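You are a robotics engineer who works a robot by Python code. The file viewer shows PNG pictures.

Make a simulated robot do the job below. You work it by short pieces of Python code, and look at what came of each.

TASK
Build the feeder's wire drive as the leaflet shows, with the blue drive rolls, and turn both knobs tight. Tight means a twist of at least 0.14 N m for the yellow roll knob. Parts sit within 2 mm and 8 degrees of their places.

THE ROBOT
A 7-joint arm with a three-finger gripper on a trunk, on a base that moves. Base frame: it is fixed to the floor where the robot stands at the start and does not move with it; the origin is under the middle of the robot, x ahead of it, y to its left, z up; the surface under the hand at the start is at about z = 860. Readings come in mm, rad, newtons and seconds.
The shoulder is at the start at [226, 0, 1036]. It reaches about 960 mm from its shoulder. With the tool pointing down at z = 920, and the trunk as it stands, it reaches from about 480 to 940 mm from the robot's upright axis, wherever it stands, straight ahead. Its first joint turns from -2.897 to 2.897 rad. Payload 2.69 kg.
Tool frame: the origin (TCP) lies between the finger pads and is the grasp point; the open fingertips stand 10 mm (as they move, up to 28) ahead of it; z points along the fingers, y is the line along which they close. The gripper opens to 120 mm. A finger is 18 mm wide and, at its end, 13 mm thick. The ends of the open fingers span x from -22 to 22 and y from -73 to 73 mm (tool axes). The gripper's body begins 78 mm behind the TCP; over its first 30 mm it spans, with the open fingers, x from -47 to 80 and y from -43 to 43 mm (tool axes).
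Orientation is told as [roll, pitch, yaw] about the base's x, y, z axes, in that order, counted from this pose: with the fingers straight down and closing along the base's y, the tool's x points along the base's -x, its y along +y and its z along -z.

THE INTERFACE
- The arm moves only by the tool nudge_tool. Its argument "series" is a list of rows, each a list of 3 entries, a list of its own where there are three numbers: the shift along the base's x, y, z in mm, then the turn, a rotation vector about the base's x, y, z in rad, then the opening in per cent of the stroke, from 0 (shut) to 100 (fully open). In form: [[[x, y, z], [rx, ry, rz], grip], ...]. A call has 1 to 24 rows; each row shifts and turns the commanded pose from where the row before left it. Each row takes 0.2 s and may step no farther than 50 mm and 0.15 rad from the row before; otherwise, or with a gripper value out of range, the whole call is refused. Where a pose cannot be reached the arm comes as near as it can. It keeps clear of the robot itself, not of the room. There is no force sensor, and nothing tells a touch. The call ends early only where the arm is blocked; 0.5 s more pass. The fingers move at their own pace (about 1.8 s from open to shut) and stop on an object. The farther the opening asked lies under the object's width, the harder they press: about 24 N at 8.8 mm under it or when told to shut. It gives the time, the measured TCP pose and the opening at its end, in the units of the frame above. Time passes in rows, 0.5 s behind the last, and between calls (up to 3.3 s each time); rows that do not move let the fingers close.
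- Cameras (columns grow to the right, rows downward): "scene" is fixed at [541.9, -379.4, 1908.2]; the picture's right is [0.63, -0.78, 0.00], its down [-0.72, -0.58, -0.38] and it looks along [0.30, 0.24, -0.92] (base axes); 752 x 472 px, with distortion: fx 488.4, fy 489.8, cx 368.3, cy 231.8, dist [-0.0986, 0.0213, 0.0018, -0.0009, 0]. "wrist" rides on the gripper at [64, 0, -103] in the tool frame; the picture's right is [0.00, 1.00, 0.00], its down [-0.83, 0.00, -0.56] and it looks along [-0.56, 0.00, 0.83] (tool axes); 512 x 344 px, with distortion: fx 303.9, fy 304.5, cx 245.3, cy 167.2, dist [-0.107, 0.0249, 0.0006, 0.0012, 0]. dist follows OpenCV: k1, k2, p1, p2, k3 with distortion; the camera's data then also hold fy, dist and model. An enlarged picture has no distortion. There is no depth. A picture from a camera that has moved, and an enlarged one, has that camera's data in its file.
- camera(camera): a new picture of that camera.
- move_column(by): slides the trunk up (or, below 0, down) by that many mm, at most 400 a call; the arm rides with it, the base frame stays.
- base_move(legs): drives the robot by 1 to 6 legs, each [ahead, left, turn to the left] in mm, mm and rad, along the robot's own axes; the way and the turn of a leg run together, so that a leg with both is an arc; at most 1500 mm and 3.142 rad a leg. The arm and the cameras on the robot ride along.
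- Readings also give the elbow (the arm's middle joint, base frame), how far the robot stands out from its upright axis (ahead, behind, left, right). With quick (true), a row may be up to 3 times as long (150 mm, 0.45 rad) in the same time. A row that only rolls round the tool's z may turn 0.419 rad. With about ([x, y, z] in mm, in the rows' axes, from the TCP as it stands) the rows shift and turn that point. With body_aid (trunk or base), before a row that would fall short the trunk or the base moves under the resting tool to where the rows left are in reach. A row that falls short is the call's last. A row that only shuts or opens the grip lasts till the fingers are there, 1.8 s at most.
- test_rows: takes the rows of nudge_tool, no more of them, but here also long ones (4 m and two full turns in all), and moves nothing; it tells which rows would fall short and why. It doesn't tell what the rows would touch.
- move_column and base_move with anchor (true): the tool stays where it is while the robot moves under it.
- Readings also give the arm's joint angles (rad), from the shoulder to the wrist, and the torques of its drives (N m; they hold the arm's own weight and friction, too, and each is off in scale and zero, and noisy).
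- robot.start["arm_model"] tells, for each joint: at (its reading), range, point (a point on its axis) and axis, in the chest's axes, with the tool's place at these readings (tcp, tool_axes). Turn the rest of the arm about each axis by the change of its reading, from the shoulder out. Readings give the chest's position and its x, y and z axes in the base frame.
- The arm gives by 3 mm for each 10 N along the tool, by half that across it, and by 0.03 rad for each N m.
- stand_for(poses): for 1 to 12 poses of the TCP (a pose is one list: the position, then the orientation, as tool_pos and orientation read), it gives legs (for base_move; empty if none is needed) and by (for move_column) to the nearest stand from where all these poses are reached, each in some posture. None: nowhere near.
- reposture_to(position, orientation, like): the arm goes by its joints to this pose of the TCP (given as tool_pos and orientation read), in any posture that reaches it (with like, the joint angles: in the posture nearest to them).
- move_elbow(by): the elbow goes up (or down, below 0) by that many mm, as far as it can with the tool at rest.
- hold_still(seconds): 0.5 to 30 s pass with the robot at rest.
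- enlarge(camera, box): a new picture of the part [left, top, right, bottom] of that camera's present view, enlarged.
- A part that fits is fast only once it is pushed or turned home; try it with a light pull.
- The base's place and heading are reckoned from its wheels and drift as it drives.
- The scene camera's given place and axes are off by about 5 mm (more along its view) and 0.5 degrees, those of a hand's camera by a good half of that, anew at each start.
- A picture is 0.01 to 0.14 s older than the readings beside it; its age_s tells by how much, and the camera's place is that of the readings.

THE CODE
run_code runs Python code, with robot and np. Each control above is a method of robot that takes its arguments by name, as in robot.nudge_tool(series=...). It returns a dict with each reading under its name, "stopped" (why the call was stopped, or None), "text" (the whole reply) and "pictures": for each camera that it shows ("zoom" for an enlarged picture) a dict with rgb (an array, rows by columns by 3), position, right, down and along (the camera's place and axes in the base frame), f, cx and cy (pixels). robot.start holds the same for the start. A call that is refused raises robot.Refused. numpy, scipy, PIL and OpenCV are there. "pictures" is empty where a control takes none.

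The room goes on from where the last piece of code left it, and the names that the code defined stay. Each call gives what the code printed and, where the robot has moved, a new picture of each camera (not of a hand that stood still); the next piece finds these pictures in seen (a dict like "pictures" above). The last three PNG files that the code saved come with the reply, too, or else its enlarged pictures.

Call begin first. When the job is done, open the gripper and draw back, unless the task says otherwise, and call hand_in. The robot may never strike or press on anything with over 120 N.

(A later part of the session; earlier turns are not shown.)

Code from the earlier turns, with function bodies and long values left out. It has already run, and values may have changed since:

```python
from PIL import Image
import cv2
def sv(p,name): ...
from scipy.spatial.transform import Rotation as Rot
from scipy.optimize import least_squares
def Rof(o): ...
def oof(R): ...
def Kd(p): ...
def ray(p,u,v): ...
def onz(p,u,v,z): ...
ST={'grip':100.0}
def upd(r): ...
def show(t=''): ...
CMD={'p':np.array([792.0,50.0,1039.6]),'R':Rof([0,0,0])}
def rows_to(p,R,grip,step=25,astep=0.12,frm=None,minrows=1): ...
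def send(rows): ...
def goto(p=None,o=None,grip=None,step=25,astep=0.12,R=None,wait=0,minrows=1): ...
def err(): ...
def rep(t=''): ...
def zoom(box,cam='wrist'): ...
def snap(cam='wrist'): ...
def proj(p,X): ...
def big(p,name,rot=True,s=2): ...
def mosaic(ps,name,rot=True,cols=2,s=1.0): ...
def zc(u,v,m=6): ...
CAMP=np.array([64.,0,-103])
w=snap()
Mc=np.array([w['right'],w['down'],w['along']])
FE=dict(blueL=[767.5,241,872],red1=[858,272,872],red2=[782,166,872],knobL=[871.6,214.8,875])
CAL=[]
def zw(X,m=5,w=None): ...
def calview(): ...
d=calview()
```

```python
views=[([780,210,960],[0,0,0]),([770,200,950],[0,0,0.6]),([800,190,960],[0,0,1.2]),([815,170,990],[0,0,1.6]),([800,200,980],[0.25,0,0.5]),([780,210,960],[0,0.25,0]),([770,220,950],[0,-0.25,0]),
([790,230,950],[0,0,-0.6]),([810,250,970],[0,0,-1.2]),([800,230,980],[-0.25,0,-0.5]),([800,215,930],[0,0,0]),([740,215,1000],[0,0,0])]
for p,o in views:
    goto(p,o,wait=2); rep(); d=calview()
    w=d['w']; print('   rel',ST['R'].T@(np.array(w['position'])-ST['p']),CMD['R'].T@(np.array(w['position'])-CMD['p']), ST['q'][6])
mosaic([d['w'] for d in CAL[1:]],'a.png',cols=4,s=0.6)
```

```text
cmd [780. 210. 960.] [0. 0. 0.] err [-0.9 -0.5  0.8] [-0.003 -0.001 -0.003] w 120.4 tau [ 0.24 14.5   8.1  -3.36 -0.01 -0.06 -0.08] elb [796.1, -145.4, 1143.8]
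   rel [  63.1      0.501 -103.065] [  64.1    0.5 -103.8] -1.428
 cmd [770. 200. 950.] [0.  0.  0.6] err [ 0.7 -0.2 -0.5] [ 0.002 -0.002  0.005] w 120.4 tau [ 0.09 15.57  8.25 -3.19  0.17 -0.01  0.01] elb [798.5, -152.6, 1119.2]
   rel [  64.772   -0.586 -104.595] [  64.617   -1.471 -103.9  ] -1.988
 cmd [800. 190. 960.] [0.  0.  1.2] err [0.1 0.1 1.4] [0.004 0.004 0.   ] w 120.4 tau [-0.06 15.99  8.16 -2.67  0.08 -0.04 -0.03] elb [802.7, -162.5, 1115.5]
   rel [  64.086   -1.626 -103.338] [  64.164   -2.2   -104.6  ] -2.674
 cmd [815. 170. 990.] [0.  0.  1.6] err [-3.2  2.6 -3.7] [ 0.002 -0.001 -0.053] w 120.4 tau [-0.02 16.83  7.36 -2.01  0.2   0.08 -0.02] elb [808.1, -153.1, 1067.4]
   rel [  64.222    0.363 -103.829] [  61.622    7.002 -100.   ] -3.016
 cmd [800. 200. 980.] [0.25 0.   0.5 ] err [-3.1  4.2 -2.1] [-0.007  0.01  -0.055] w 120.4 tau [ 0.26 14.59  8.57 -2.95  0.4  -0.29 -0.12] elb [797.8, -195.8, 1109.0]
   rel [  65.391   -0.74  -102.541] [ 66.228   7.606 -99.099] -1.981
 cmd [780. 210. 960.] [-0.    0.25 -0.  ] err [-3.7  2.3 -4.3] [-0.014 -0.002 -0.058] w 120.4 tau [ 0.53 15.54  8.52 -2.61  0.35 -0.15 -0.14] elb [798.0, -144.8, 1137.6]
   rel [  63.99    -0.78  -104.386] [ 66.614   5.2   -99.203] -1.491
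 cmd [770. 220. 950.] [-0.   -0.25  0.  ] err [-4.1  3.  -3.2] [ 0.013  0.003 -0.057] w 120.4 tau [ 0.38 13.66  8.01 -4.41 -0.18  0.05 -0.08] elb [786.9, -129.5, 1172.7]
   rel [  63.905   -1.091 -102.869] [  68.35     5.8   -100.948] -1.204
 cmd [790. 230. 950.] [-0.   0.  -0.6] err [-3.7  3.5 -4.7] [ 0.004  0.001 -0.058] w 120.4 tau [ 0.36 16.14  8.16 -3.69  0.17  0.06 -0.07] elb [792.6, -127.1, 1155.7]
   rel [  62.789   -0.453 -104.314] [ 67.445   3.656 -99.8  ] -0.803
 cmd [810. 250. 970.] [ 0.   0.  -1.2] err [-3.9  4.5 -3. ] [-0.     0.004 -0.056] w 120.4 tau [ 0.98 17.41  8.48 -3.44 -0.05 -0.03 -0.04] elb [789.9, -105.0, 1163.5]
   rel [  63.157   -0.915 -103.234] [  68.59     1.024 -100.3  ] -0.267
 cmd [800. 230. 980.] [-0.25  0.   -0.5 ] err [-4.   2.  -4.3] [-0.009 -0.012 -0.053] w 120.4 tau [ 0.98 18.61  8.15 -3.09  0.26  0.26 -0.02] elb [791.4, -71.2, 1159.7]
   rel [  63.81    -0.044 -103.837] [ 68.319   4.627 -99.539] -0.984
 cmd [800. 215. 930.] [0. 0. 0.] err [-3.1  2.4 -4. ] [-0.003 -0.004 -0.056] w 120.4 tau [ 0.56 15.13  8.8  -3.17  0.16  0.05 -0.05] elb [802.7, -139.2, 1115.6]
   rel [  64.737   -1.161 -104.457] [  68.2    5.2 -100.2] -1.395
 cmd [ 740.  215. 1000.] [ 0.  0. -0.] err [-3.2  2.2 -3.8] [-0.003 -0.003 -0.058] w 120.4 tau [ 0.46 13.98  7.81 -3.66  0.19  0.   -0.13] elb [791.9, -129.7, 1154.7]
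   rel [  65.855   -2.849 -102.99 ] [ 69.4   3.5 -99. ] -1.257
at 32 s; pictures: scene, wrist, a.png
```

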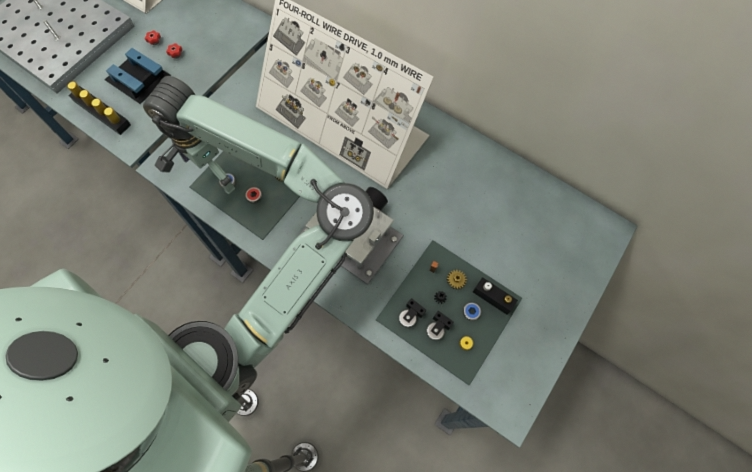

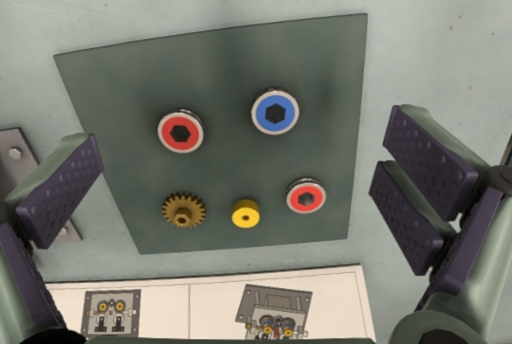

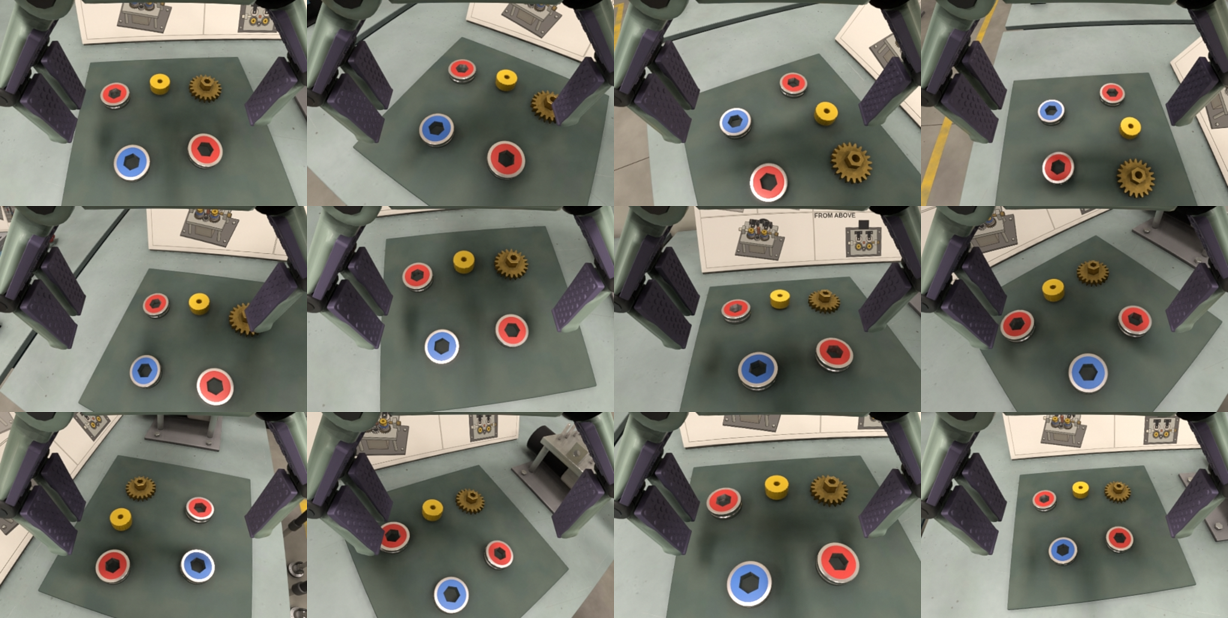

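```python
from scipy import ndimage as ndi
def subcontour(F,mask,lev,n=90):
    # outer contour of mask, refined radially at level lev of field F
    m=ndi.binary_fill_holes(mask)
    cy,cx=ndi.center_of_mass(m)
    pts=[]
    for a in np.linspace(0,2*np.pi,n,endpoint=False):
        rr=np.arange(0,300,0.25); xs=cx+rr*np.cos(a); ys=cy+rr*np.sin(a)
        ok=(xs>1)&(xs<F.shape[1]-2)&(ys>1)&(ys<F.shape[0]-2)
        mm=ndi.map_coordinates(m.astype(float),[ys,xs],order=1)>0.5
        i=np.where(mm)[0].max()
        if i+20>=len(rr) or not ok[i+20] or i<24: continue
        f=ndi.map_coordinates(F,[ys[i-20:i+20],xs[i-20:i+20]],order=1)
        l=0.5*(f[:6].mean()+f[-6:].mean()) if lev is None else lev
        j=np.where((f[:-1]>=l)&(f[1:]<l))[0]
        if len(j)==0: continue
        j=j[np.argmin(abs(j-20))]; t=j+(f[j]-l)/(f[j]-f[j+1]); r_=rr[i-20]+t*0.25
        pts.append([cx+r_*np.cos(a),cy+r_*np.sin(a)])
    return np.array(pts)
def colcont(p,kind):
    I=np.asarray(p['rgb']).astype(float); R_,G,B=I[...,0],I[...,1],I[...,2]
    if kind=='blue': F=B-R_; th=35
    elif kind=='red': F=R_-0.5*(G+B); th=60
    F=ndi.gaussian_filter(F,0.7)
    lab,n=ndi.label(F>th)
    if n==0: return None
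    best=None
    for k in range(1,n+1):
        m=lab==k; a=m.sum()
        if a<1500: continue
        cy,cx=ndi.center_of_mass(m); dd=np.hypot(cx-256,cy-173)
        if best is None or dd<best[0]: best=(dd,m)
    if best is None: return None
    return subcontour(F,best[1],None)
OBS=[]
for i,d in enumerate(CAL):
    for k in ['blueL','red1','red2']:
        if d[k] is None: continue
        c=colcont(d[k],'blue' if 'blue' in k else 'red')
        if c is None or len(c)<70: print('skip',i,k); continue
        e=cv2.fitEllipse(c.astype(np.float32))
        a=np.radians(e[2]); q=(c-e[0])@np.array([[np.cos(a),-np.sin(a)],[np.sin(a),np.cos(a)]])
        rr=(np.hypot(q[:,0]/e[1][0]*2,q[:,1]/e[1][1]*2)-1)*e[1][0]/2
        if rr.std()>0.7: print('bad',i,k,rr.std()); continue
        OBS.append((i,k,c))
print(len(OBS))
def camM(p): 
    M=np.array([p['right'],p['down'],p['along']],float).T
    U,_,Vt=np.linalg.svd(M); return U@Vt
MN=np.array([[0,1,0],[-0.8305,0,-0.557],[-0.557,0,0.8305]]).T
U,_,Vt=np.linalg.svd(MN); MN=U@Vt
names=['blueL','red1','red2']
def fit(src,sp_=0.5,sr=0.003):
    def pose(i):
        p=CAL[i]['blueL']
        if src=='cam': return np.array(p['position'],float),camM(p)
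        return p['tp']+p['tR']@CAMP, p['tR']@MN
    P=[pose(i) for i in range(len(CAL))]
    def res(x):
        out=[]; dR=Rot.from_rotvec(x[3:6]).as_matrix()
        for i,k,c in OBS:
            p=CAL[i][k]; o,M=P[i]; n=x[16+6*i:22+6*i]
            M2=Rot.from_rotvec(n[3:]).as_matrix()@M
            o2=o+n[:3]+M2@x[:3]; M2=M2@dR
            r=np.c_[(c[:,0]-p['cx'])/p['f'],(c[:,1]-p['cy'])/p['f'],np.ones(len(c))]@M2.T
            j=names.index(k); X=x[6+3*j:9+3*j]
            q=o2+r*((X[2]-o2[2])/r[:,2])[:,None]
            out.append((np.hypot(q[:,0]-X[0],q[:,1]-X[1])-x[15])/0.15)
        N=x[16:].reshape(-1,6); out.append((N[:,:3]/sp_).ravel()); out.append((N[:,3:]/sr).ravel())
        return np.concatenate(out)
    x0=np.r_[np.zeros(6),np.ravel([FE[k] for k in names]),15,np.zeros(6*len(CAL))]
    s=least_squares(res,x0,x_scale='jac')
    x=s.x; print(src,'cost',s.cost,'dt',x[:3],'dr',x[3:6]*1000,'\n',x[6:15].reshape(3,3),x[15])
    N=x[16:].reshape(-1,6); print('noise',N[:,:3].std(0),N[:,3:].std(0)*1000,'fit rms',np.std(s.fun[:-6*len(CAL)])*0.15)
    print('sd',np.sqrt(np.diag(np.linalg.inv(s.jac.T@s.jac)))[:16])
    return x
xa=fit('cam'); xb=fit('tool')
```

```text
bad 10 red1 6.98497377976214
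38
cam cost 13143.076448100814 dt [ -1.678  13.648 175.135] dr [ 228.985 -176.083  419.901] 
 [[822.701 213.853 932.506]
 [824.545 215.186 931.557]
 [822.214 213.86  932.546]] 13.947021612146758
noise [ 9.265  3.445 16.543] [21.962 53.471 10.338] fit rms 0.11300546851536795
sd [0.345 0.872 1.249 0.052 0.037 0.037 0.351 0.334 1.484 0.353 0.341 1.476 0.354 0.327 1.492 0.218]
tool cost 9439.099269350625 dt [ -362.567 -1844.382  3278.172] dr [ 481.387  272.432 -485.61 ] 
 [[  998.408    -5.871 -2664.508]
 [  998.374    -5.909 -2664.631]
 [  998.405    -5.914 -2664.777]] 454.45346921985964
noise [0.62  0.582 5.849] [73.245 79.207  8.646] fit rms 0.02152729822433706
sd [  9.579  61.877  97.753   0.105   0.055   0.058   4.063   4.252 115.195   4.064   4.252 115.195   4.064   4.251 115.192  11.786]
at 32 s; pictures: none, as the robot has not moved
```

```python
def circfit(q):
    A=np.c_[2*q[:,0],2*q[:,1],np.ones(len(q))]; s=np.linalg.lstsq(A,(q[:,:2]**2).sum(1),rcond=None)[0]
    r=np.sqrt(s[2]+s[0]**2+s[1]**2); return s[:2],r,np.std(np.hypot(q[:,0]-s[0],q[:,1]-s[1]))
for i,k,c in OBS:
    p=CAL[i][k]
    q=np.array([onz(p,u,v,872) for u,v in c]); print(i,k,*circfit(q), p['f'],p['cx'],p['cy'],np.array(p['position'])-CAL[i]['w']['position'])
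```

```text
0 blueL [772.905 238.079] 15.852891849348872 0.012788666201912565 1501.3 104.5 856.1 [0. 0. 0.]
0 red1 [863.212 268.411] 15.870117412338724 0.016981464413808968 1792.6 -88.4 360.1 [0. 0. 0.]
0 red2 [786.825 158.446] 15.894735439743961 0.010889645992166878 1540.2 595.3 775.0 [0. 0. 0.]
1 blueL [772.933 240.204] 16.03814277715369 0.011686620200859584 1206.2 53.9 587.7 [0. 0. 0.]
1 red1 [864.34  270.797] 16.069547617081287 0.01632646309043732 1521.9 -140.8 98.9 [0. 0. 0.]
1 red2 [786.876 159.706] 16.049534008057243 0.013976269581216854 1253.0 545.1 510.1 [0. 0. 0.]
2 blueL [773.852 242.751] 16.094705544593932 0.017165891451813516 1265.2 22.4 366.1 [0. 0. 0.]
2 red1 [865.663 273.457] 16.150143270009654 0.021043216689183134 1593.0 193.0 -124.7 [0. 0. 0.]
2 red2 [787.803 161.932] 16.117939277824433 0.011756475440060034 1159.1 476.9 533.6 [0. 0. 0.]
3 blueL [772.612 246.143] 15.974527320603235 0.026748875219633313 1375.4 -65.8 328.3 [0. 0. 0.]
3 red1 [863.932 276.898] 16.07055462341354 0.02196105433504854 1579.4 408.0 0.1 [0. 0. 0.]
3 red2 [786.488 165.892] 16.012975741217844 0.016435442450938857 1165.1 193.3 665.7 [0. 0. 0.]
4 blueL [770.008 247.537] 15.892871284481785 0.02277813972087566 1614.5 -30.3 249.8 [0. 0. 0.]
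4 red1 [860.897 278.328] 16.021714023321046 0.023569882601324248 1726.1 544.6 76.8 [0. 0. 0.]
4 red2 [783.867 167.557] 15.943268964974825 0.026999864181188656 1365.1 67.0 652.2 [0. 0. 0.]
5 blueL [772.11  241.993] 15.969079455837417 0.01741657378836477 1357.0 130.9 649.2 [0. 0. 0.]
5 red1 [863.224 272.453] 16.009407966702966 0.030507295089848396 1646.2 204.0 124.3 [0. 0. 0.]
5 red2 [785.971 161.866] 15.963233179420287 0.014938833376790618 1193.4 601.7 693.7 [0. 0. 0.]
6 blueL [772.476 238.827] 15.933337349722635 0.014730947291450818 1258.6 64.6 447.2 [0. 0. 0.]
6 red1 [863.496 269.5  ] 16.017653119899883 0.019504228492818503 1460.7 -168.7 -96.5 [0. 0. 0.]
6 red2 [786.504 158.606] 16.009775527048287 0.01382636574665985 1296.6 544.9 337.0 [0. 0. 0.]
7 blueL [774.14 238.53] 16.146763479441102 0.021774991537908853 1099.3 139.5 560.5 [0. 0. 0.]
7 red1 [866.367 269.324] 16.216949943301383 0.02886094123469716 1513.6 -87.2 177.1 [0. 0. 0.]
7 red2 [788.27  157.427] 16.185944925109027 0.022775852246679284 1188.4 626.6 478.6 [0. 0. 0.]
8 blueL [770.226 236.409] 16.0683297005526 0.012616793393978979 1100.4 291.1 577.9 [0. 0. 0.]
8 red1 [861.511 267.197] 16.03984550489295 0.022808136313921788 1297.6 -228.5 292.9 [0. 0. 0.]
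8 red2 [784.395 155.651] 16.11587318355831 0.016795896928532544 1291.5 618.6 270.8 [0. 0. 0.]
9 blueL [765.904 235.779] 16.011439535484456 0.014784485724376954 1278.6 516.1 541.6 [0. 0. 0.]
9 red1 [857.24  266.362] 16.032370143007796 0.01608067402774939 1285.8 -109.5 549.4 [0. 0. 0.]
9 red2 [779.831 155.032] 16.07611690117793 0.017103328778708966 1535.8 574.5 134.9 [0. 0. 0.]
10 blueL [770.737 236.196] 16.088753143515152 0.01474398744120255 1236.6 133.3 707.7 [0. 0. 0.]
10 red2 [784.748 155.361] 16.11544607265062 0.017661146918267406 1468.1 490.1 506.9 [0. 0. 0.]
11 blueL [772.859 238.35 ] 16.211714423941643 0.016103950348042143 965.0 101.3 556.7 [0. 0. 0.]
11 red1 [865.281 269.393] 16.25581178372507 0.032419130888463675 1278.7 -126.5 81.7 [0. 0. 0.]
11 red2 [787.117 156.829] 16.290795515841378 0.020757339013918963 1035.8 592.1 467.6 [0. 0. 0.]
12 blueL [772.456 236.559] 15.917696736389074 0.016701653084211485 1538.2 72.9 476.9 [0. 0. 0.]
12 red1 [863.272 266.833] 15.964822010050103 0.029376544256301932 1787.0 -141.2 9.4 [0. 0. 0.]
12 red2 [786.323 156.57 ] 15.934228457115884 0.01567941152625563 1599.0 549.6 379.0 [0. 0. 0.]
at 32 s; pictures: none, as the robot has not moved
```

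```python
FE.update(blueL=[772,240,872],red1=[863,271,872],red2=[786,160,872])
def fit(src,sp_=0.5,sr=0.003):
    def pose(i):
        p=CAL[i]['blueL']
        if src=='cam': return np.array(p['position'],float),camM(p)
        return p['tp']+p['tR']@CAMP, p['tR']@MN
    P=[pose(i) for i in range(len(CAL))]
    def res(x):
        out=[]; dR=Rot.from_rotvec(x[3:6]).as_matrix()
        for i,k,c in OBS:
            p=CAL[i][k]; o,M=P[i]; n=x[16+6*i:22+6*i]
            M2=Rot.from_rotvec(n[3:]).as_matrix()@M
            o2=o+n[:3]+M2@x[:3]; M2=M2@dR
            r=np.c_[(c[:,0]-p['cx'])/p['f'],(c[:,1]-p['cy'])/p['f'],np.ones(len(c))]@M2.T
            j=names.index(k); X=x[6+3*j:9+3*j]
            q=o2+r*((X[2]-o2[2])/r[:,2])[:,None]
            out.append((np.hypot(q[:,0]-X[0],q[:,1]-X[1])/x[15]-1)*16/wt)
        N=x[16:].reshape(-1,6); out.append((N[:,:3]/sp_).ravel()); out.append((N[:,3:]/sr).ravel())
        return np.concatenate(out)
    x=np.r_[np.zeros(6),np.ravel([FE[k] for k in names]),16,np.zeros(6*len(CAL))]
    for wt in (5,1,0.1):
        s=least_squares(res,x,x_scale=np.r_[1,1,1,.003,.003,.003,np.ones(10),np.tile([1,1,1,.003,.003,.003],len(CAL))]); x=s.x
    print(src,'cost',s.cost,'dt',x[:3],'dr',x[3:6]*1000,'\n',x[6:15].reshape(3,3),x[15])
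    N=x[16:].reshape(-1,6); print('noise',N[:,:3].std(0),N[:,3:].std(0)*1000,'fit rms',np.std(s.fun[:-6*len(CAL)])*wt)
    print('sd',np.sqrt(np.diag(np.linalg.inv(s.jac.T@s.jac)))[:16])
    return x
xa=fit('cam'); xb=fit('tool')
print(xa[16:].reshape(-1,6)*[1,1,1,1000,1000,1000])
```

```text
cam cost 99.8406121755889 dt [ 1.777 -2.487  0.278] dr [ 3.642  5.445 -4.118] 
 [[768.018 240.655 876.897]
 [855.934 270.729 876.766]
 [781.955 163.101 876.964]] 15.46761797069224
noise [0.576 0.544 0.415] [1.519 1.431 0.781] fit rms 0.020869804009097243
sd [0.514 0.673 1.206 0.001 0.003 0.004 0.345 0.339 1.149 0.418 0.413 1.152 0.363 0.372 1.151 0.078]
tool cost 99.00841994866057 dt [ 1.682 -2.068 -2.07 ] dr [ 5.135  6.788 -6.286] 
 [[767.756 241.683 876.677]
 [856.615 271.809 876.536]
 [781.622 163.327 876.737]] 15.619269447359223
noise [0.535 0.443 0.542] [1.325 1.544 0.885] fit rms 0.020861437179202583
sd [0.518 0.674 1.205 0.001 0.003 0.004 0.345 0.34  1.15  0.42  0.414 1.153 0.364 0.372 1.151 0.078]
[[-0.716  0.097  0.624  1.421  0.492 -0.764]
 [-0.235 -0.682 -0.02  -1.986 -0.588  0.283]
 [ 0.059  0.283 -0.418  0.342 -1.171  0.878]
 [-0.565 -0.465  0.13   2.612  2.525  0.549]
 [ 0.839 -0.237  0.145  1.531  3.966 -0.098]
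 [ 0.687  0.095 -0.328 -0.727  1.363  0.39 ]
 [-0.019 -0.044 -0.071 -1.068  2.337 -0.633]
 [-0.031 -0.011  0.73   0.225  1.006  0.13 ]
 [-0.543 -0.29   0.153 -0.955 -0.683 -1.671]
 [ 0.143 -0.658 -0.315 -1.458  2.697  0.118]
 [-0.54  -0.046 -0.539 -2.828  1.449  0.869]
 [-0.322  0.44  -0.584  1.456  1.056 -0.614]
 [ 1.241  1.517  0.492 -0.326  0.359  1.31 ]]
at 32 s; pictures: none, as the robot has not moved
```

```python
def tool_from_cam(p):
    R=camM(p)@MN.T; return np.array(p['position'],float)-R@CAMP,R
for i,d in enumerate(CAL):
    p=d['blueL']; x=xb; n=x[16+6*i:22+6*i]
    R=Rot.from_rotvec(n[3:]).as_matrix()@p['tR']; t=p['tp']+p['tR']@CAMP+n[:3]-R@CAMP
    tc,Rc=tool_from_cam(p)
    f=lambda a,A: np.r_[a-t,Rot.from_matrix(A@R.T).as_rotvec()*1000].round(1)
    print(i,'tool',f(p['tp'],p['tR']),'cam',f(tc,Rc),'cmd',f(p['cp'],p['cR']))
print(ST['r']['text'])
print(CAL[0]['w']['right'].tolist(),CAL[0]['w']['down'].tolist(),CAL[0]['w']['along'].tolist())
```

```text
0 tool [-0.4  0.6 -0.  -0.8 -0.2  1.9] cam [ 0.6 -1.1 -0.6 -0.   2.4  6.1] cmd [ 0.6  0.  -0.3  5.2 -1.2  2.9]
1 tool [-0.9 -0.7  0.5  0.6  0.6 -0.5] cam [-0.1  0.3  0.5  1.7  1.8  4.9] cmd [ 0.  -0.2 -0.3  3.6  1.6  2.5]
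2 tool [ 0.4 -0.2 -0.5  0.6  0.2  0.7] cam [-0.2 -1.2  0.9 -1.5  2.1  4.3] cmd [-0.3 -0.   0.  -1.1  2.6 -4.3]
3 tool [-0.5  0.2  0.1 -0.9 -1.5 -1.1] cam [ 0.7 -0.7  0.3 -4.  -2.2  4.7] cmd [-0.6  0.1 -1.3 -4.5 -5.4 -1.1]
4 tool [ 0.3 -0.3 -0.7 -2.4 -5.1 -0.7] cam [-0.5 -0.6  0.  -3.4 -4.3  5.4] cmd [ 3.5 -2.9  3.  -4.3 -4.1 52.3]
5 tool [ 0.6  0.   1.4  1.6 -1.8 -1.1] cam [-0.8 -1.   0.7  0.1 -1.1  5.1] cmd [  3.7  -4.2   3.5   8.9 -11.5  53.9]
6 tool [ 0.2 -0.2 -0.5 -0.7 -1.8  1. ] cam [ 0.4 -0.5  0.8  1.9 -0.7  5.8] cmd [ 3.9 -2.5  3.8 12.9 -0.3 58.5]
7 tool [-0.4 -0.1 -0.1 -1.1  1.2  0.2] cam [-0.3 -0.8 -0.2 -0.9  0.3  5.1] cmd [  3.7  -3.1   3.1 -13.8  -1.5  57. ]
8 tool [-0.4  0.7 -0.8  2.7 -0.1 -0.7] cam [ 0.3 -0.1  0.4  2.1  2.4  6.9] cmd [ 3.3 -2.8  3.9 -1.5 -0.7 57.3]
9 tool [ 0.2  1.   0.6  1.2 -2.7 -0.2] cam [-0.1  0.2  0.7  2.8 -2.2  5.1] cmd [ 4.1 -3.5  3.6  1.7 -6.7 55.8]
10 tool [ 0.3 -0.5  0.1  1.6 -0.7 -0.5] cam [ 0.5 -0.   0.7  3.5  1.7  3.9] cmd [ 4.3 -2.5  4.4 10.8 11.3 52.5]
11 tool [ 0.9 -0.2  0.1  0.2 -1.   0.8] cam [ 0.  -1.2  1.5 -1.5  0.3  5.9] cmd [ 4.  -2.6  4.1  3.4  3.  56.8]
12 tool [ 1.1  0.1 -0.3  0.5 -0.9 -0.6] cam [-1.1 -2.4 -0.4  0.4  0.8  4.1] cmd [ 4.3 -2.1  3.5  3.6  2.  57.5]
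time: 32.2
tool_pos: [736.8, 217.2, 996.2]
orientation: [-0.003, -0.003, -0.058]
width: 120.4
joint angles: [0.157, 1.876, -1.265, 1.904, -1.178, 1.747, -1.257]
joint torques: [0.46, 13.98, 7.81, -3.66, 0.19, 0.0, -0.13]
elbow: [791.9, -129.7, 1154.7]
joints allow a turn about the tool's z of: [4.363, -1.745]
trunk travel left (down, up): [-614.0, -1.0]
robot x, y, heading: [229.7, -110.6, -0.002]
stands out: [637.0, 306.0, 411.0, 306.0]
chest position: [351.8, -111.9, 1038.0]
chest axes: [[1.0, -0.0001, -0.0001], [0.0001, 1.0, 0.0001], [0.0001, -0.0001, 1.0]]
[-0.0032, 1.0, -0.0052] [0.8325, 0.0056, 0.554] [0.554, -0.0026, -0.8325]
at 32 s; pictures: none, as the robot has not moved
```

```python
CMD['p']=CMD['p']+np.array([-3.87,2.9,-3.66]); CMD['R']=Rot.from_rotvec([0,0,-0.056]).as_matrix()@CMD['R']
def send(rows,chk=True):
    for i in range(0,len(rows),24):
        ch=rows[i:i+24]
        r=upd(robot.nudge_tool(series=ch))
        for a in ch:
            CMD['p']=CMD['p']+np.array(a[0]); CMD['R']=Rot.from_rotvec(a[1]).as_matrix()@CMD['R']; ST['grip']=a[2]
        if r.get('stopped') or 'short' in r['text'] or not r['text'].startswith('time'):
            print(r['text']); raise RuntimeError('stopped')
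        e,a=err()
        if np.linalg.norm(e)>4 or np.linalg.norm(a)>0.04:
            print('LARGE ERR',e,a,r['text'])
            if chk: raise RuntimeError('large error')
    return r
N1=len(CAL)
views=[([740,215,1120],[0,0,0]),([700,120,1080],[0,0,0]),([700,310,1080],[0,0,0]),([680,215,930],[0,0,0]),([740,170,920],[0,0,0]),([750,260,920],[0,0,0]),([800,215,915],[0,0,0]),
([810,215,930],[0,0.45,0]),([810,215,930],[0,0,0.9]),([810,215,930],[0,0,-0.9]),([810,215,940],[0,0,-1.7]),([800,215,950],[0.4,0,0]),([800,215,950],[-0.4,0,0]),([780,200,1000],[0,0,0])]
for p,o in views:
    goto(p,o,wait=3); d=calview(); print(*err())
```

```text
[ 1.1  0.8 -1.8] [ 0.001 -0.    -0.002]
[ 0.5 -1.1  0.1] [ 0.001 -0.    -0.004]
[ 1.1  1.1 -0.3] [ 0.001 -0.    -0.004]
[ 1.2 -0.4  0.4] [ 0.001 -0.    -0.004]
[ 1.6 -0.7 -1.2] [ 0.001 -0.    -0.004]
[-0.1  0.5 -1. ] [ 0.001 -0.    -0.004]
[-0.2  0.6 -0.4] [ 0.001 -0.    -0.004]
[-0.9  0.8 -1.4] [ 0.    -0.003  0.004]
[-1.1  0.9 -1.4] [-0.005 -0.004 -0.004]
[-0.5  0.3 -1.4] [-0.001  0.002 -0.003]
[ 1.7 -0.8 -1. ] [-0.004  0.001  0.001]
[ 0.4 -1.3 -2.2] [0.    0.004 0.   ]
[-0.5  0.3 -1.2] [ 0.     0.001 -0.002]
[ 0.5 -1.  -0.7] [-0.003 -0.002  0.001]
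at 62 s; pictures: scene, wrist, 200_zoom.png, 201_zoom.png, 202_zoom.png
```

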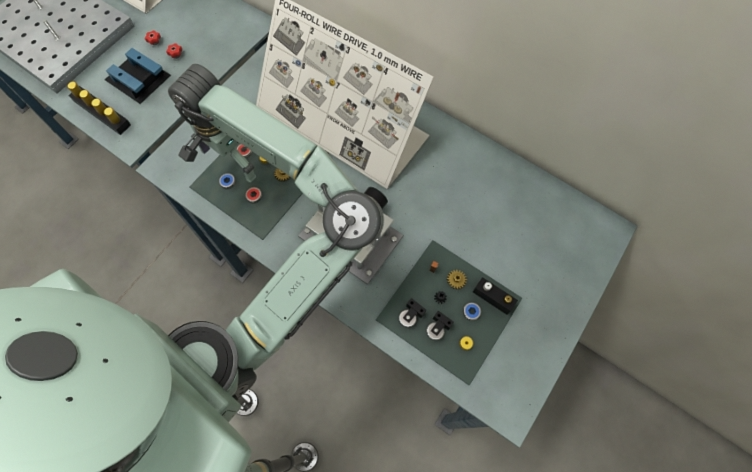

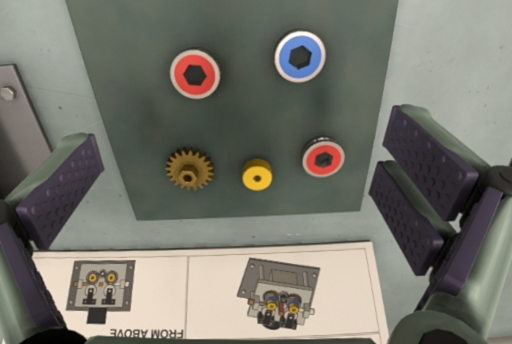

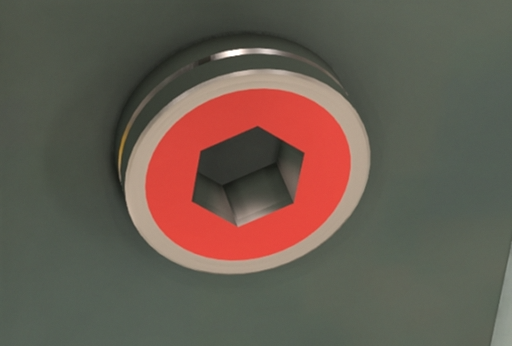

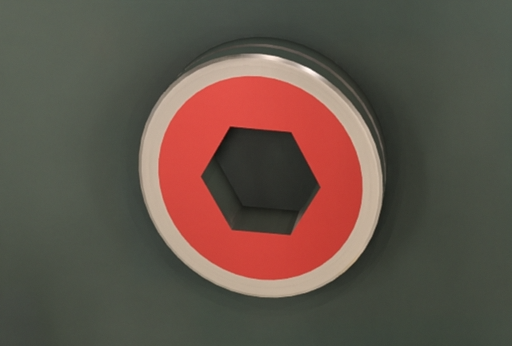

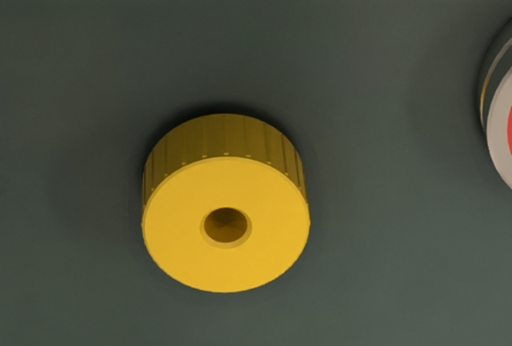

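```python
def goodcont(p,kind):
    if p is None: return None
    c=colcont(p,kind)
    if c is None or len(c)<70: return None
    e=cv2.fitEllipse(c.astype(np.float32))
    a=np.radians(e[2]); q=(c-e[0])@np.array([[np.cos(a),-np.sin(a)],[np.sin(a),np.cos(a)]])
    rr=(np.hypot(q[:,0]/e[1][0]*2,q[:,1]/e[1][1]*2)-1)*e[1][0]/2
    return c if rr.std()<0.7 else None
OBS=[]
for i,d in enumerate(CAL):
    for k in names:
        c=goodcont(d[k],'blue' if 'blue' in k else 'red')
        if c is None: print('skip',i,k); continue
        q=np.array([onz(d[k],u,v,876.7) for u,v in c]); cc=circfit(q)
        if np.linalg.norm(cc[0]-FE[k][:2])>15: print('wrong',i,k); continue
        OBS.append((i,k,c[::2]))
seg=[0]*4+[1]*9+[2]*(len(CAL)-13)
NV=len(CAL)
def rv(A,B): return Rot.from_matrix(A@B.T).as_rotvec()
TC=[tool_from_cam(d['w']) for d in CAL]
def res(x):
    out=[]; dR=Rot.from_rotvec(x[3:6]).as_matrix(); P=[]
    gR=Rot.from_rotvec(x[19:22]).as_matrix()
    for i,d in enumerate(CAL):
        w=d['w']; n=x[31+6*i:37+6*i]; t=w['tp']+n[:3]; R=Rot.from_rotvec(n[3:]).as_matrix()@w['tR']
        P.append((t+R@(CAMP+x[:3]),R@MN@dR))
        out+= [n[:3]/0.55,n[3:]/0.0016,(TC[i][0]-t-R@x[16:19])/0.55,rv(TC[i][1],R@gR)/0.0016,(w['cp']+x[22+3*seg[i]:25+3*seg[i]]-t)/0.35]
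    for i,k,c in OBS:
        p=CAL[i][k]; o2,M2=P[i]
        r=np.c_[(c[:,0]-p['cx'])/p['f'],(c[:,1]-p['cy'])/p['f'],np.ones(len(c))]@M2.T
        j=names.index(k); X=x[6+3*j:9+3*j]
        q=o2+r*((X[2]-o2[2])/r[:,2])[:,None]
        out.append((np.hypot(q[:,0]-X[0],q[:,1]-X[1])/x[15]-1)*16/wt)
    return np.concatenate(out)
x=np.r_[0,0,0,0,0,0,xb[6:16],np.zeros(15),np.zeros(6*NV)]
xs=np.r_[1,1,1,.003,.003,.003,np.ones(13),.003,.003,.003,np.ones(9),np.tile([1,1,1,.003,.003,.003],NV)]
for wt in (1,0.08):
    s=least_squares(res,x,x_scale=xs); x=s.x
sd=np.sqrt(np.diag(np.linalg.inv(s.jac.T@s.jac)))
print('dt',x[:3],sd[:3],'dr',x[3:6]*1e3,sd[3:6]*1e3);print(x[6:15].reshape(3,3),x[15],sd[6:16]);print('g',x[16:19],x[19:22]*1e3,'seg',x[22:31])
F=s.fun[:15*NV].reshape(NV,15)*np.r_[[.55]*3,[1.6]*3,[.55]*3,[1.6]*3,[.35]*3]; print(F.std(0)); print(F[13:].round(1)); print(s.fun[15*NV:].std()*wt)
XC=x.copy()
```

```text
skip 10 red1
skip 14 red1
Traceback (most recent call last):
  File "code18", line 13, in <module>
    c=goodcont(d[k],'blue' if 'blue' in k else 'red')
  File "code18", line 4, in goodcont
    c=colcont(p,kind)
  File "code13", line 35, in colcont
    return subcontour(F,best[1],None)
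  File "code13", line 12, in subcontour
    i=np.where(mm)[0].max()
ValueError: zero-size array to reduction operation maximum which has no identity
at 62 s; pictures: none, as the robot has not moved
```

```python
OBS=[]
for i,d in enumerate(CAL):
    for k in names:
        try: c=goodcont(d[k],'blue' if 'blue' in k else 'red')
        except Exception: c=None
        if c is None: print('skip',i,k); continue
        q=np.array([onz(d[k],u,v,876.7) for u,v in c]); cc=circfit(q)
        if np.linalg.norm(cc[0]-FE[k][:2])>15: print('wrong',i,k); continue
        OBS.append((i,k,c[::2]))
seg=[0]*4+[1]*9+[2]*(len(CAL)-13)
NV=len(CAL)
def rv(A,B): return Rot.from_matrix(A@B.T).as_rotvec()
TC=[tool_from_cam(d['w']) for d in CAL]
def res(x):
    out=[]; dR=Rot.from_rotvec(x[3:6]).as_matrix(); P=[]
    gR=Rot.from_rotvec(x[19:22]).as_matrix()
    for i,d in enumerate(CAL):
        w=d['w']; n=x[31+6*i:37+6*i]; t=w['tp']+n[:3]; R=Rot.from_rotvec(n[3:]).as_matrix()@w['tR']
        P.append((t+R@(CAMP+x[:3]),R@MN@dR))
        out+= [n[:3]/0.55,n[3:]/0.0016,(TC[i][0]-t-R@x[16:19])/0.55,rv(TC[i][1],R@gR)/0.0016,(w['cp']+x[22+3*seg[i]:25+3*seg[i]]-t)/0.35]
    for i,k,c in OBS:
        p=CAL[i][k]; o2,M2=P[i]
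        r=np.c_[(c[:,0]-p['cx'])/p['f'],(c[:,1]-p['cy'])/p['f'],np.ones(len(c))]@M2.T
        j=names.index(k); X=x[6+3*j:9+3*j]
        q=o2+r*((X[2]-o2[2])/r[:,2])[:,None]
        out.append((np.hypot(q[:,0]-X[0],q[:,1]-X[1])/x[15]-1)*16/wt)
    return np.concatenate(out)
x=np.r_[0,0,0,0,0,0,xb[6:16],np.zeros(15),np.zeros(6*NV)]
xs=np.r_[1,1,1,.003,.003,.003,np.ones(13),.003,.003,.003,np.ones(9),np.tile([1,1,1,.003,.003,.003],NV)]
for wt in (1,0.08):
    s=least_squares(res,x,x_scale=xs); x=s.x
sd=np.sqrt(np.diag(np.linalg.inv(s.jac.T@s.jac)))
print('dt',x[:3],sd[:3],'dr',x[3:6]*1e3,sd[3:6]*1e3);print(x[6:15].reshape(3,3),x[15],sd[6:16]);print('g',x[16:19],x[19:22]*1e3,'seg',x[22:31])
F=s.fun[:15*NV].reshape(NV,15)*np.r_[[.55]*3,[1.6]*3,[.55]*3,[1.6]*3,[.35]*3]; print(F.std(0)); print(F[13:].round(1)); print(s.fun[15*NV:].std()*wt)
XC=x.copy()
```

```text
skip 10 red1
skip 14 red1
skip 17 blueL
skip 18 red2
skip 21 red2
skip 22 blueL
skip 23 red1
skip 25 red1
dt [1.617 1.725 2.125] [0.13  0.143 0.333] dr [ 4.471  5.462 -5.018] [0.388 0.644 0.904]
[[768.552 241.063 876.084]
 [856.395 270.727 876.019]
 [782.168 163.613 876.128]] 15.436177303040907 [0.118 0.118 0.32  0.136 0.132 0.322 0.121 0.117 0.321 0.012]
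g [ 0.379 -0.4   -0.619] [ 0.138  1.256 -4.701] seg [ 0.109 -0.311  0.204 -3.748  2.666 -3.853  0.496 -0.016 -0.762]
[0.641 0.603 0.672 1.007 1.225 1.035 0.649 0.549 0.365 0.913 1.022 0.806 0.365 0.378 0.421]
[[-0.5 -1.2  0.7 -0.2 -0.3 -2.1 -0.4 -0.5 -0.6 -0.9 -0.3  1.1 -0.1  0.4  0.3]
 [ 0.7  0.5 -0.4 -0.3 -1.8 -0.4  0.6 -0.5  0.4  1.1  1.4  0.7 -0.7  0.6 -0.4]
 [-0.3 -0.6 -0.1 -2.9 -1.1 -0.7 -0.3 -0.6  0.1  2.1 -0.6 -1.2 -0.3 -0.5 -0.4]
 [-0.8  0.7 -0.7 -0.1 -0.5 -0.  -0.1 -0.8 -0.2 -0.5 -1.1 -1.   0.1 -0.3 -0.5]
 [-1.   0.5  0.1 -1.   0.6 -1.1 -0.6 -0.9  0.   0.5 -0.9  0.4 -0.1  0.2  0.3]
 [ 0.3 -0.3  0.5 -1.   0.5 -0.8 -0.6  0.1 -0.7  1.1  0.  -0.1  0.3 -0.2 -0.2]
 [ 0.5 -0.2 -0.4 -0.2 -0.4 -0.4 -0.6  0.4 -0.4 -0.7 -1.3  0.   0.2 -0.4 -0. ]
 [ 1.1 -0.8  0.4  1.   2.9 -0.7  0.5  0.   0.2 -0.5 -1.1  0.3  0.3 -0.1  0.3]
 [ 0.8 -0.5  0.4  1.4 -0.1  1.1 -0.8 -0.1  0.   0.8  0.4  0.8  0.8 -0.4  0.2]
 [ 1.3 -0.3 -0.1 -1.3 -1.  -0.5  0.5  0.7  0.6  0.7  0.1  0.2 -0.3 -0.   0.7]
 [-0.7  0.6  0.2 -0.3  1.   0.1  1.7 -0.2  0.4  0.8 -0.3  0.4 -0.5  0.1  0. ]
 [-0.1  1.   2.   0.9 -0.4 -0.6  0.3 -0.3  0.1  0.4 -1.   0.6  0.2  0.2 -0.5]
 [ 0.7  0.   0.  -0.9  0.6 -1.  -0.2 -0.7  0.1  0.   0.9 -2.   0.3 -0.3  0.4]
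 [ 0.   0.3  0.1 -0.3  0.1 -1.6  0.3  0.4 -0.1  0.9 -0.2 -0.3 -0.   0.7 -0.2]]
0.023941385026730468
at 62 s; pictures: none, as the robot has not moved
```

```python
CMD['p']=CMD['p']+XC[28:31]; CMD['R']=Rot.from_rotvec([0,0,-0.002]).as_matrix()@CMD['R']
CT=CAMP+XC[:3]; CM=MN@Rot.from_rotvec(XC[3:6]).as_matrix(); GT=XC[16:19]; GR=Rot.from_rotvec(XC[19:22]).as_matrix()
def fuse(p,usecmd=True):
    tc,Rc=tool_from_cam(p); Rc=Rc@GR.T; tc=tc-Rc@GT
    R=Rot.from_rotvec(0.5*rv(Rc,p['tR'])).as_matrix()@p['tR']
    t=0.5*(tc+p['tp'])
    if usecmd: t=0.5*t+0.5*p['cp']
    return t,R
def setpose(p,t,R):
    p['t']=t; p['R']=R; p['o']=t+R@CT; p['M']=R@CM; return p
def W(usecmd=True):
    w=snap(); return setpose(w,*fuse(w,usecmd))
def pj(p,X):
    c=(np.atleast_2d(np.array(X,float))-p['o'])@p['M']
    if 'dist' in p:
        K,d=Kd(p); return cv2.projectPoints(c,np.zeros(3),np.zeros(3),K,d)[0][:,0,:]
    return np.c_[p['f']*c[:,0]/c[:,2]+p['cx'],p['f']*c[:,1]/c[:,2]+p['cy']]
def rays(p,uv):
    uv=np.atleast_2d(np.array(uv,float)); K,d=Kd(p)
    n=cv2.undistortPoints(uv[:,None,:],K,d)[:,0,:]
    return np.c_[n,np.ones(len(n))]@p['M'].T
def bp(p,uv,z):
    r=rays(p,uv); return p['o']+r*((z-p['o'][2])/r[:,2])[:,None]
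def Z(w,X,m=6):
    u,v=pj(w,X)[0]; z=zc(u,v,m); return setpose(z,w['t'],w['R'])
from PIL import ImageDraw
def grid(p,name=None,s=2,marks=None,ticks=True,crop=None):
    im=Image.fromarray(np.asarray(p['rgb']).astype(np.uint8)); x0=y0=0
    if crop: im=im.crop(crop); x0,y0=crop[:2]
    w0,h0=im.size
    im=im.resize((int(im.width*s),int(im.height*s)),Image.BICUBIC); dr=ImageDraw.Draw(im)
    if marks is not None:
        for m in marks:
            q=(pj(p,m)-[x0,y0]+0.5)*s-0.5
            if len(q)==1:
                u,v=q[0]; dr.line([u-5,v,u+5,v],fill=(255,0,0)); dr.line([u,v-5,u,v+5],fill=(255,0,0))
            else:
                for u,v in q: dr.point((u,v),fill=(0,255,0)); dr.point((u+1,v),fill=(0,255,0))
    if name: im.save(name)
    return np.array(im)
goto([790,100,1020],[0,0,0])
goto([835,-77,990],[0,0,0],wait=3); rep()
w=W()
HV=[dict(w=w,a=Z(w,[835,-77,935],3.2),b=Z(w,[900,-77,940],3.2))]
grid(HV[0]['a'],'a.png'); grid(HV[0]['b'],'b.png')
```

```text
cmd [835. -77. 990.] [-0.  0. -0.] err [-1.7  0.5 -0.7] [ 0.    -0.002  0.002] w 120.4 tau [ 0.01 13.72  7.34 -3.76  0.06  0.    0.01] elb [664.5, -383.8, 1139.8]
at 65 s; pictures: scene, wrist, a.png, b.png
```

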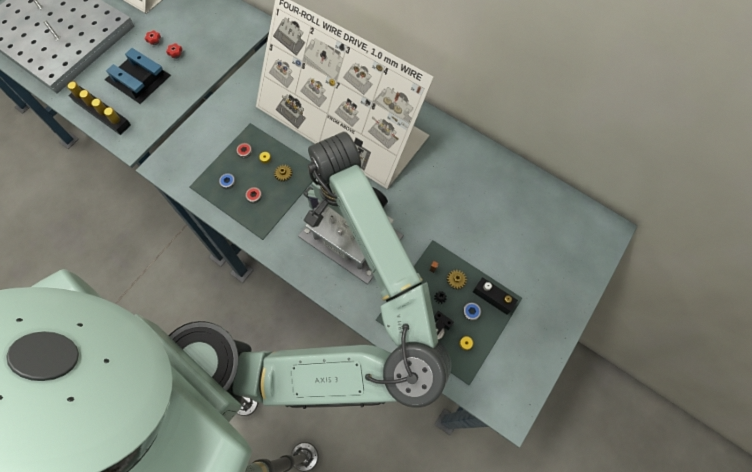

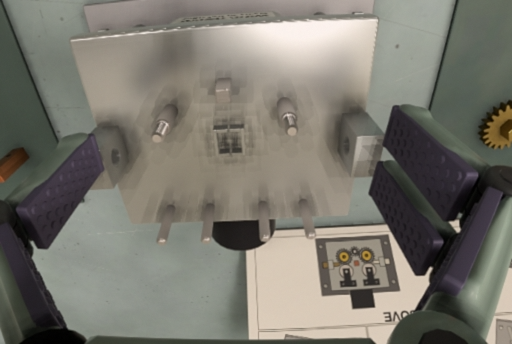

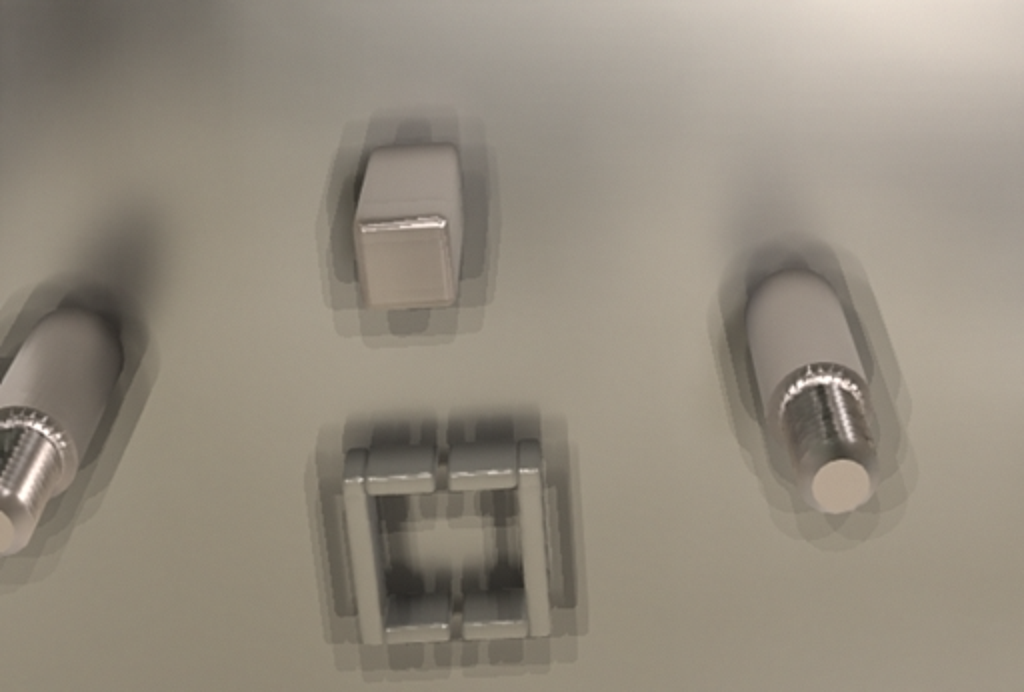

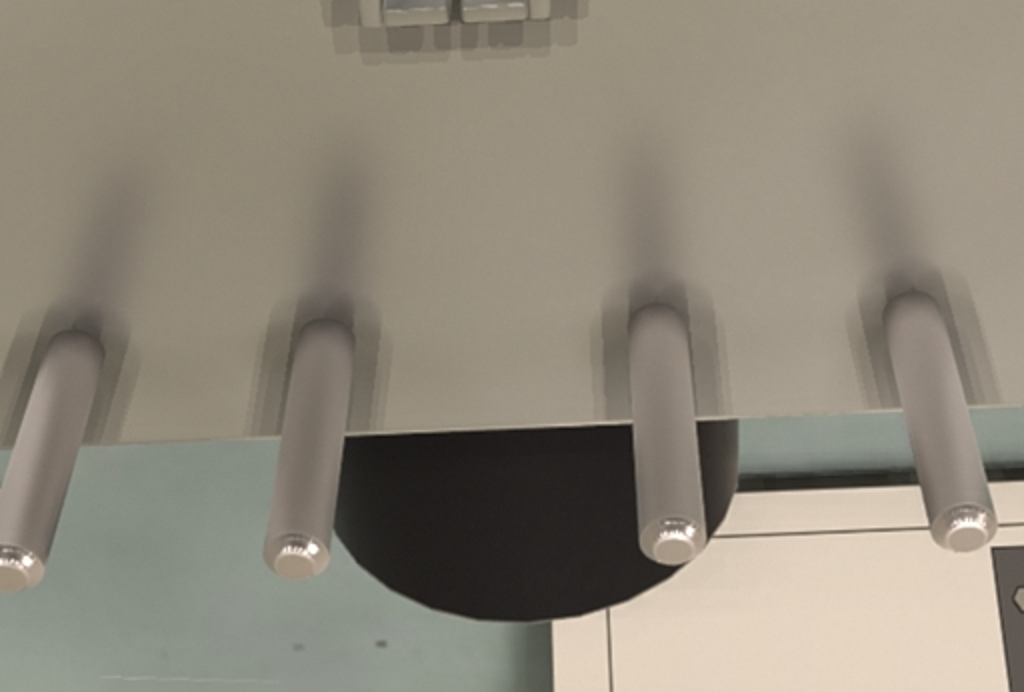

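```python
H0=dict(sL=[838,-47,950],sR=[838,-110,950],sq=[825,-79,940],sock=[853,-78,925],p1=[900,-33,955],p2=[901,-60,955],p3=[903,-95,955],p4=[904,-122,955],bL=[850,-10,940],bR=[856,-148,940])
def hview(keys=None,m=5):
    w=W(); d={'w':w}
    for k in (keys or H0):
        u,v=pj(w,H0[k])[0]
        if 0<u<512 and 0<v<344: d[k]=Z(w,H0[k],m)
    HV.append(d); return d
HV=[]
hview()
for p,o in [([850,-77,1010],[0,0,1.1]),([850,-77,1010],[0,0,-1.1]),([860,-77,1020],[0,0.35,0]),([800,-77,1000],[0,-0.2,0])]:
    goto(p,o,wait=3); rep(); hview()
mosaic([d['w'] for d in HV[1:]],'a.png',rot=False)
```

```text
cmd [ 850.  -77. 1010.] [0.  0.  1.1] err [-1.6  1.   0.2] [ 0.    -0.001 -0.016] w 120.4 tau [ 0.21 14.35  7.13 -2.97  0.01 -0.06 -0.1 ] elb [704.5, -365.2, 1082.3]
 cmd [ 850.  -77. 1010.] [ 0.   0.  -1.1] err [-1.1  1.4 -0.9] [ 0.    -0.003 -0.016] w 120.4 tau [ 0.12 12.95  7.39 -4.86  0.12  0.   -0.08] elb [651.5, -372.1, 1188.6]
 cmd [ 860.  -77. 1020.] [0.   0.35 0.  ] err [-1.2  0.9 -1.1] [-0.007  0.006 -0.012] w 120.4 tau [ 1.12 15.81  7.72 -3.04  0.56  0.21 -0.02] elb [704.9, -339.5, 1161.8]
 cmd [ 800.  -77. 1000.] [ 0.  -0.2 -0. ] err [-2.5  1.9  0.3] [ 0.004 -0.002 -0.016] w 120.4 tau [-0.15 10.04  6.1  -5.7  -0.14 -0.07 -0.09] elb [614.2, -405.0, 1171.9]
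at 77 s; pictures: scene, wrist, a.png
```

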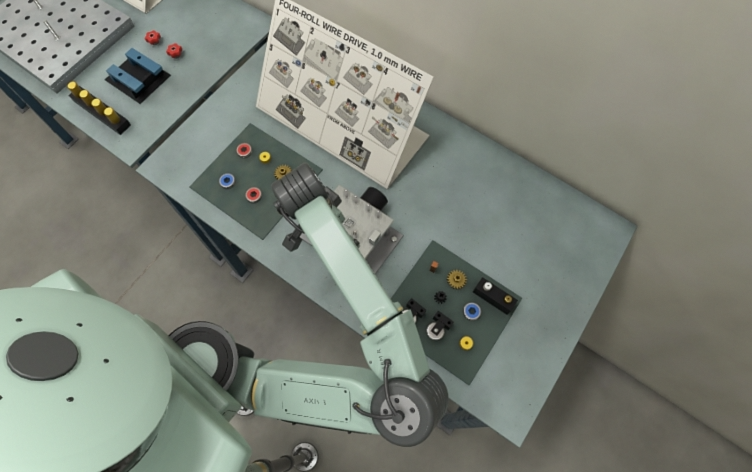

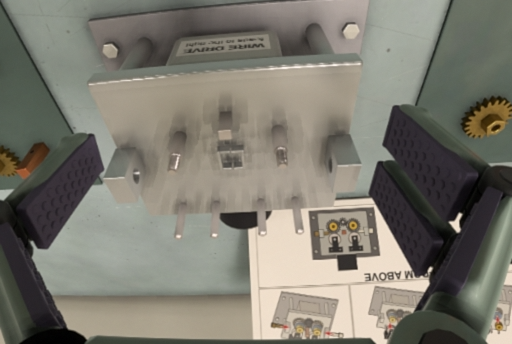

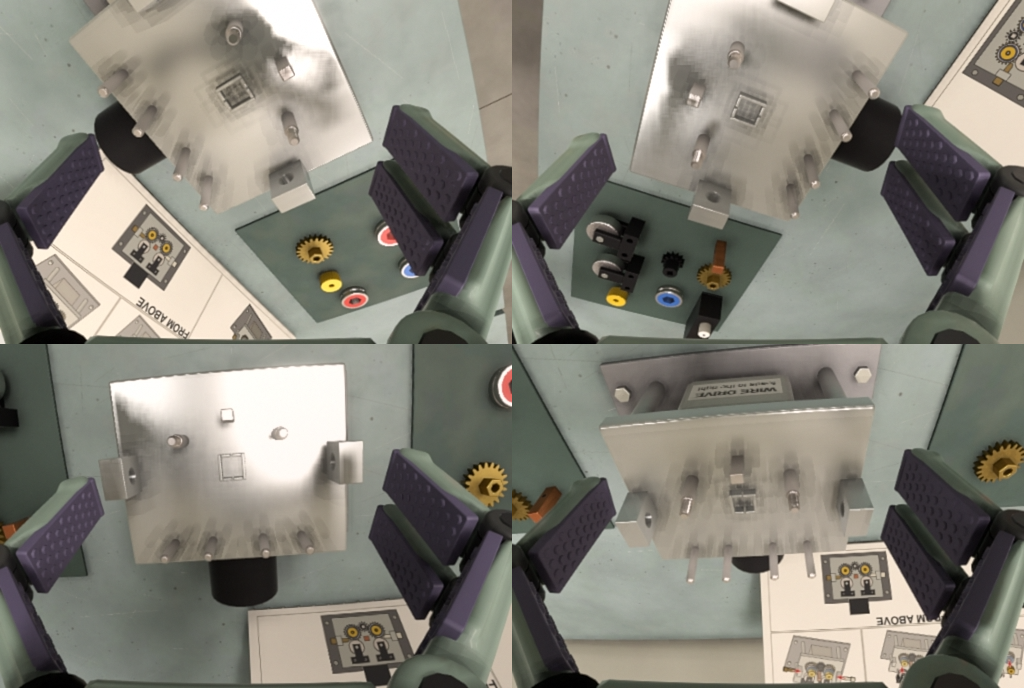

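```python
def tri(obs):
    A=np.zeros((3,3)); b=np.zeros(3); L=[]
    for p,uv in obs:
        r=rays(p,uv)[0]; r/=np.linalg.norm(r); P=np.eye(3)-np.outer(r,r); A+=P; b+=P@p['o']; L.append((P,p['o']))
    X=np.linalg.solve(A,b); return X,np.array([np.linalg.norm(P@(X-o)) for P,o in L])
off=np.mean([fuse(d['w'],False)[0]-d['w']['cp'] for d in HV[1:]],0); print(off)
for d in HV:
    t,R=fuse(d['w'],False); print(t-d['w']['cp'])
    if d is not HV[0]: t=0.5*t+0.5*(d['w']['cp']+off)
    for k in d: setpose(d[k],t,R)
CMD['p']=CMD['p']+off; CMD['R']=Rot.from_rotvec([0,0,-0.015]).as_matrix()@CMD['R']
cl={0:dict(sL=(292,131),sR=(157,138),sq=(223,96),p1=(312,237),p2=(265,238),p3=(206,239),p4=(163,240)),
1:dict(sL=(296,140),sR=(232,38),sq=(286,73),p1=(203,209),p2=(178,178),p3=(137,134),p4=(103,93)),
2:dict(sL=(222,62),sR=(184,162),sq=(180,98),p1=(362,92),p2=(335,135),p3=(302,185),p4=(282,215))}
H={}
for k in cl[0]:
    X,e=tri([(HV[i]['w'],cl[i][k]) for i in cl]); H[k]=X; print(k,X,e)
def ortho(p,C,half,ppm,ax=None):
    # picture of the plane through C; image up = ax[0] (default +x), image left = ax[1] (default +y)
    n=int(2*half*ppm); g=((n-1)/2-np.arange(n))/ppm
    a,b=(np.array([1.,0,0]),np.array([0,1.,0])) if ax is None else ax
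    X=np.array(C,float)+g[:,None,None]*a+g[None,:,None]*b
    uv=pj(p,X.reshape(-1,3)).reshape(n,n,2).astype(np.float32)
    return cv2.remap(np.asarray(p['rgb']).astype(np.uint8),uv[...,0],uv[...,1],cv2.INTER_CUBIC)
def cross(im,ppm=None,circ=(),col=(255,0,0)):
    im=im.copy(); n=im.shape[0]; c=(n-1)/2
    I=Image.fromarray(im); dr=ImageDraw.Draw(I); dr.line([c-4,c,c+4,c],fill=col); dr.line([c,c-4,c,c+4],fill=col)
    for r in circ:
        for a in np.linspace(0,2*np.pi,48,endpoint=False): dr.point((c+r*ppm*np.cos(a),c+r*ppm*np.sin(a)),fill=(0,255,0))
    return np.array(I)
ks=list(cl[0])
mosaic([cross(ortho(d[k],H[k],5,20)) for d in HV for k in ks],'a.png',rot=False,cols=7)
```

```text
[-1.497  1.021 -0.505]
[-0.956  1.003 -0.357]
[-1.868  0.684 -0.266]
[-0.926  1.092 -1.098]
[-1.209  0.672 -0.744]
[-1.985  1.635  0.087]
sL [828.169 -53.029 970.267] [0.745 0.829 0.375]
sR [ 832.687 -113.219  968.699] [1.048 0.323 1.334]
sq [817.639 -83.757 956.524] [0.594 0.599 1.162]
p1 [895.343 -35.317 970.247] [0.171 0.639 0.794]
p2 [897.063 -61.328 969.196] [0.613 0.154 0.485]
p3 [898.548 -95.617 970.188] [0.668 1.033 0.477]
p4 [ 900.317 -121.267  969.466] [0.58  0.738 0.54 ]
at 77 s; pictures: a.png
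```

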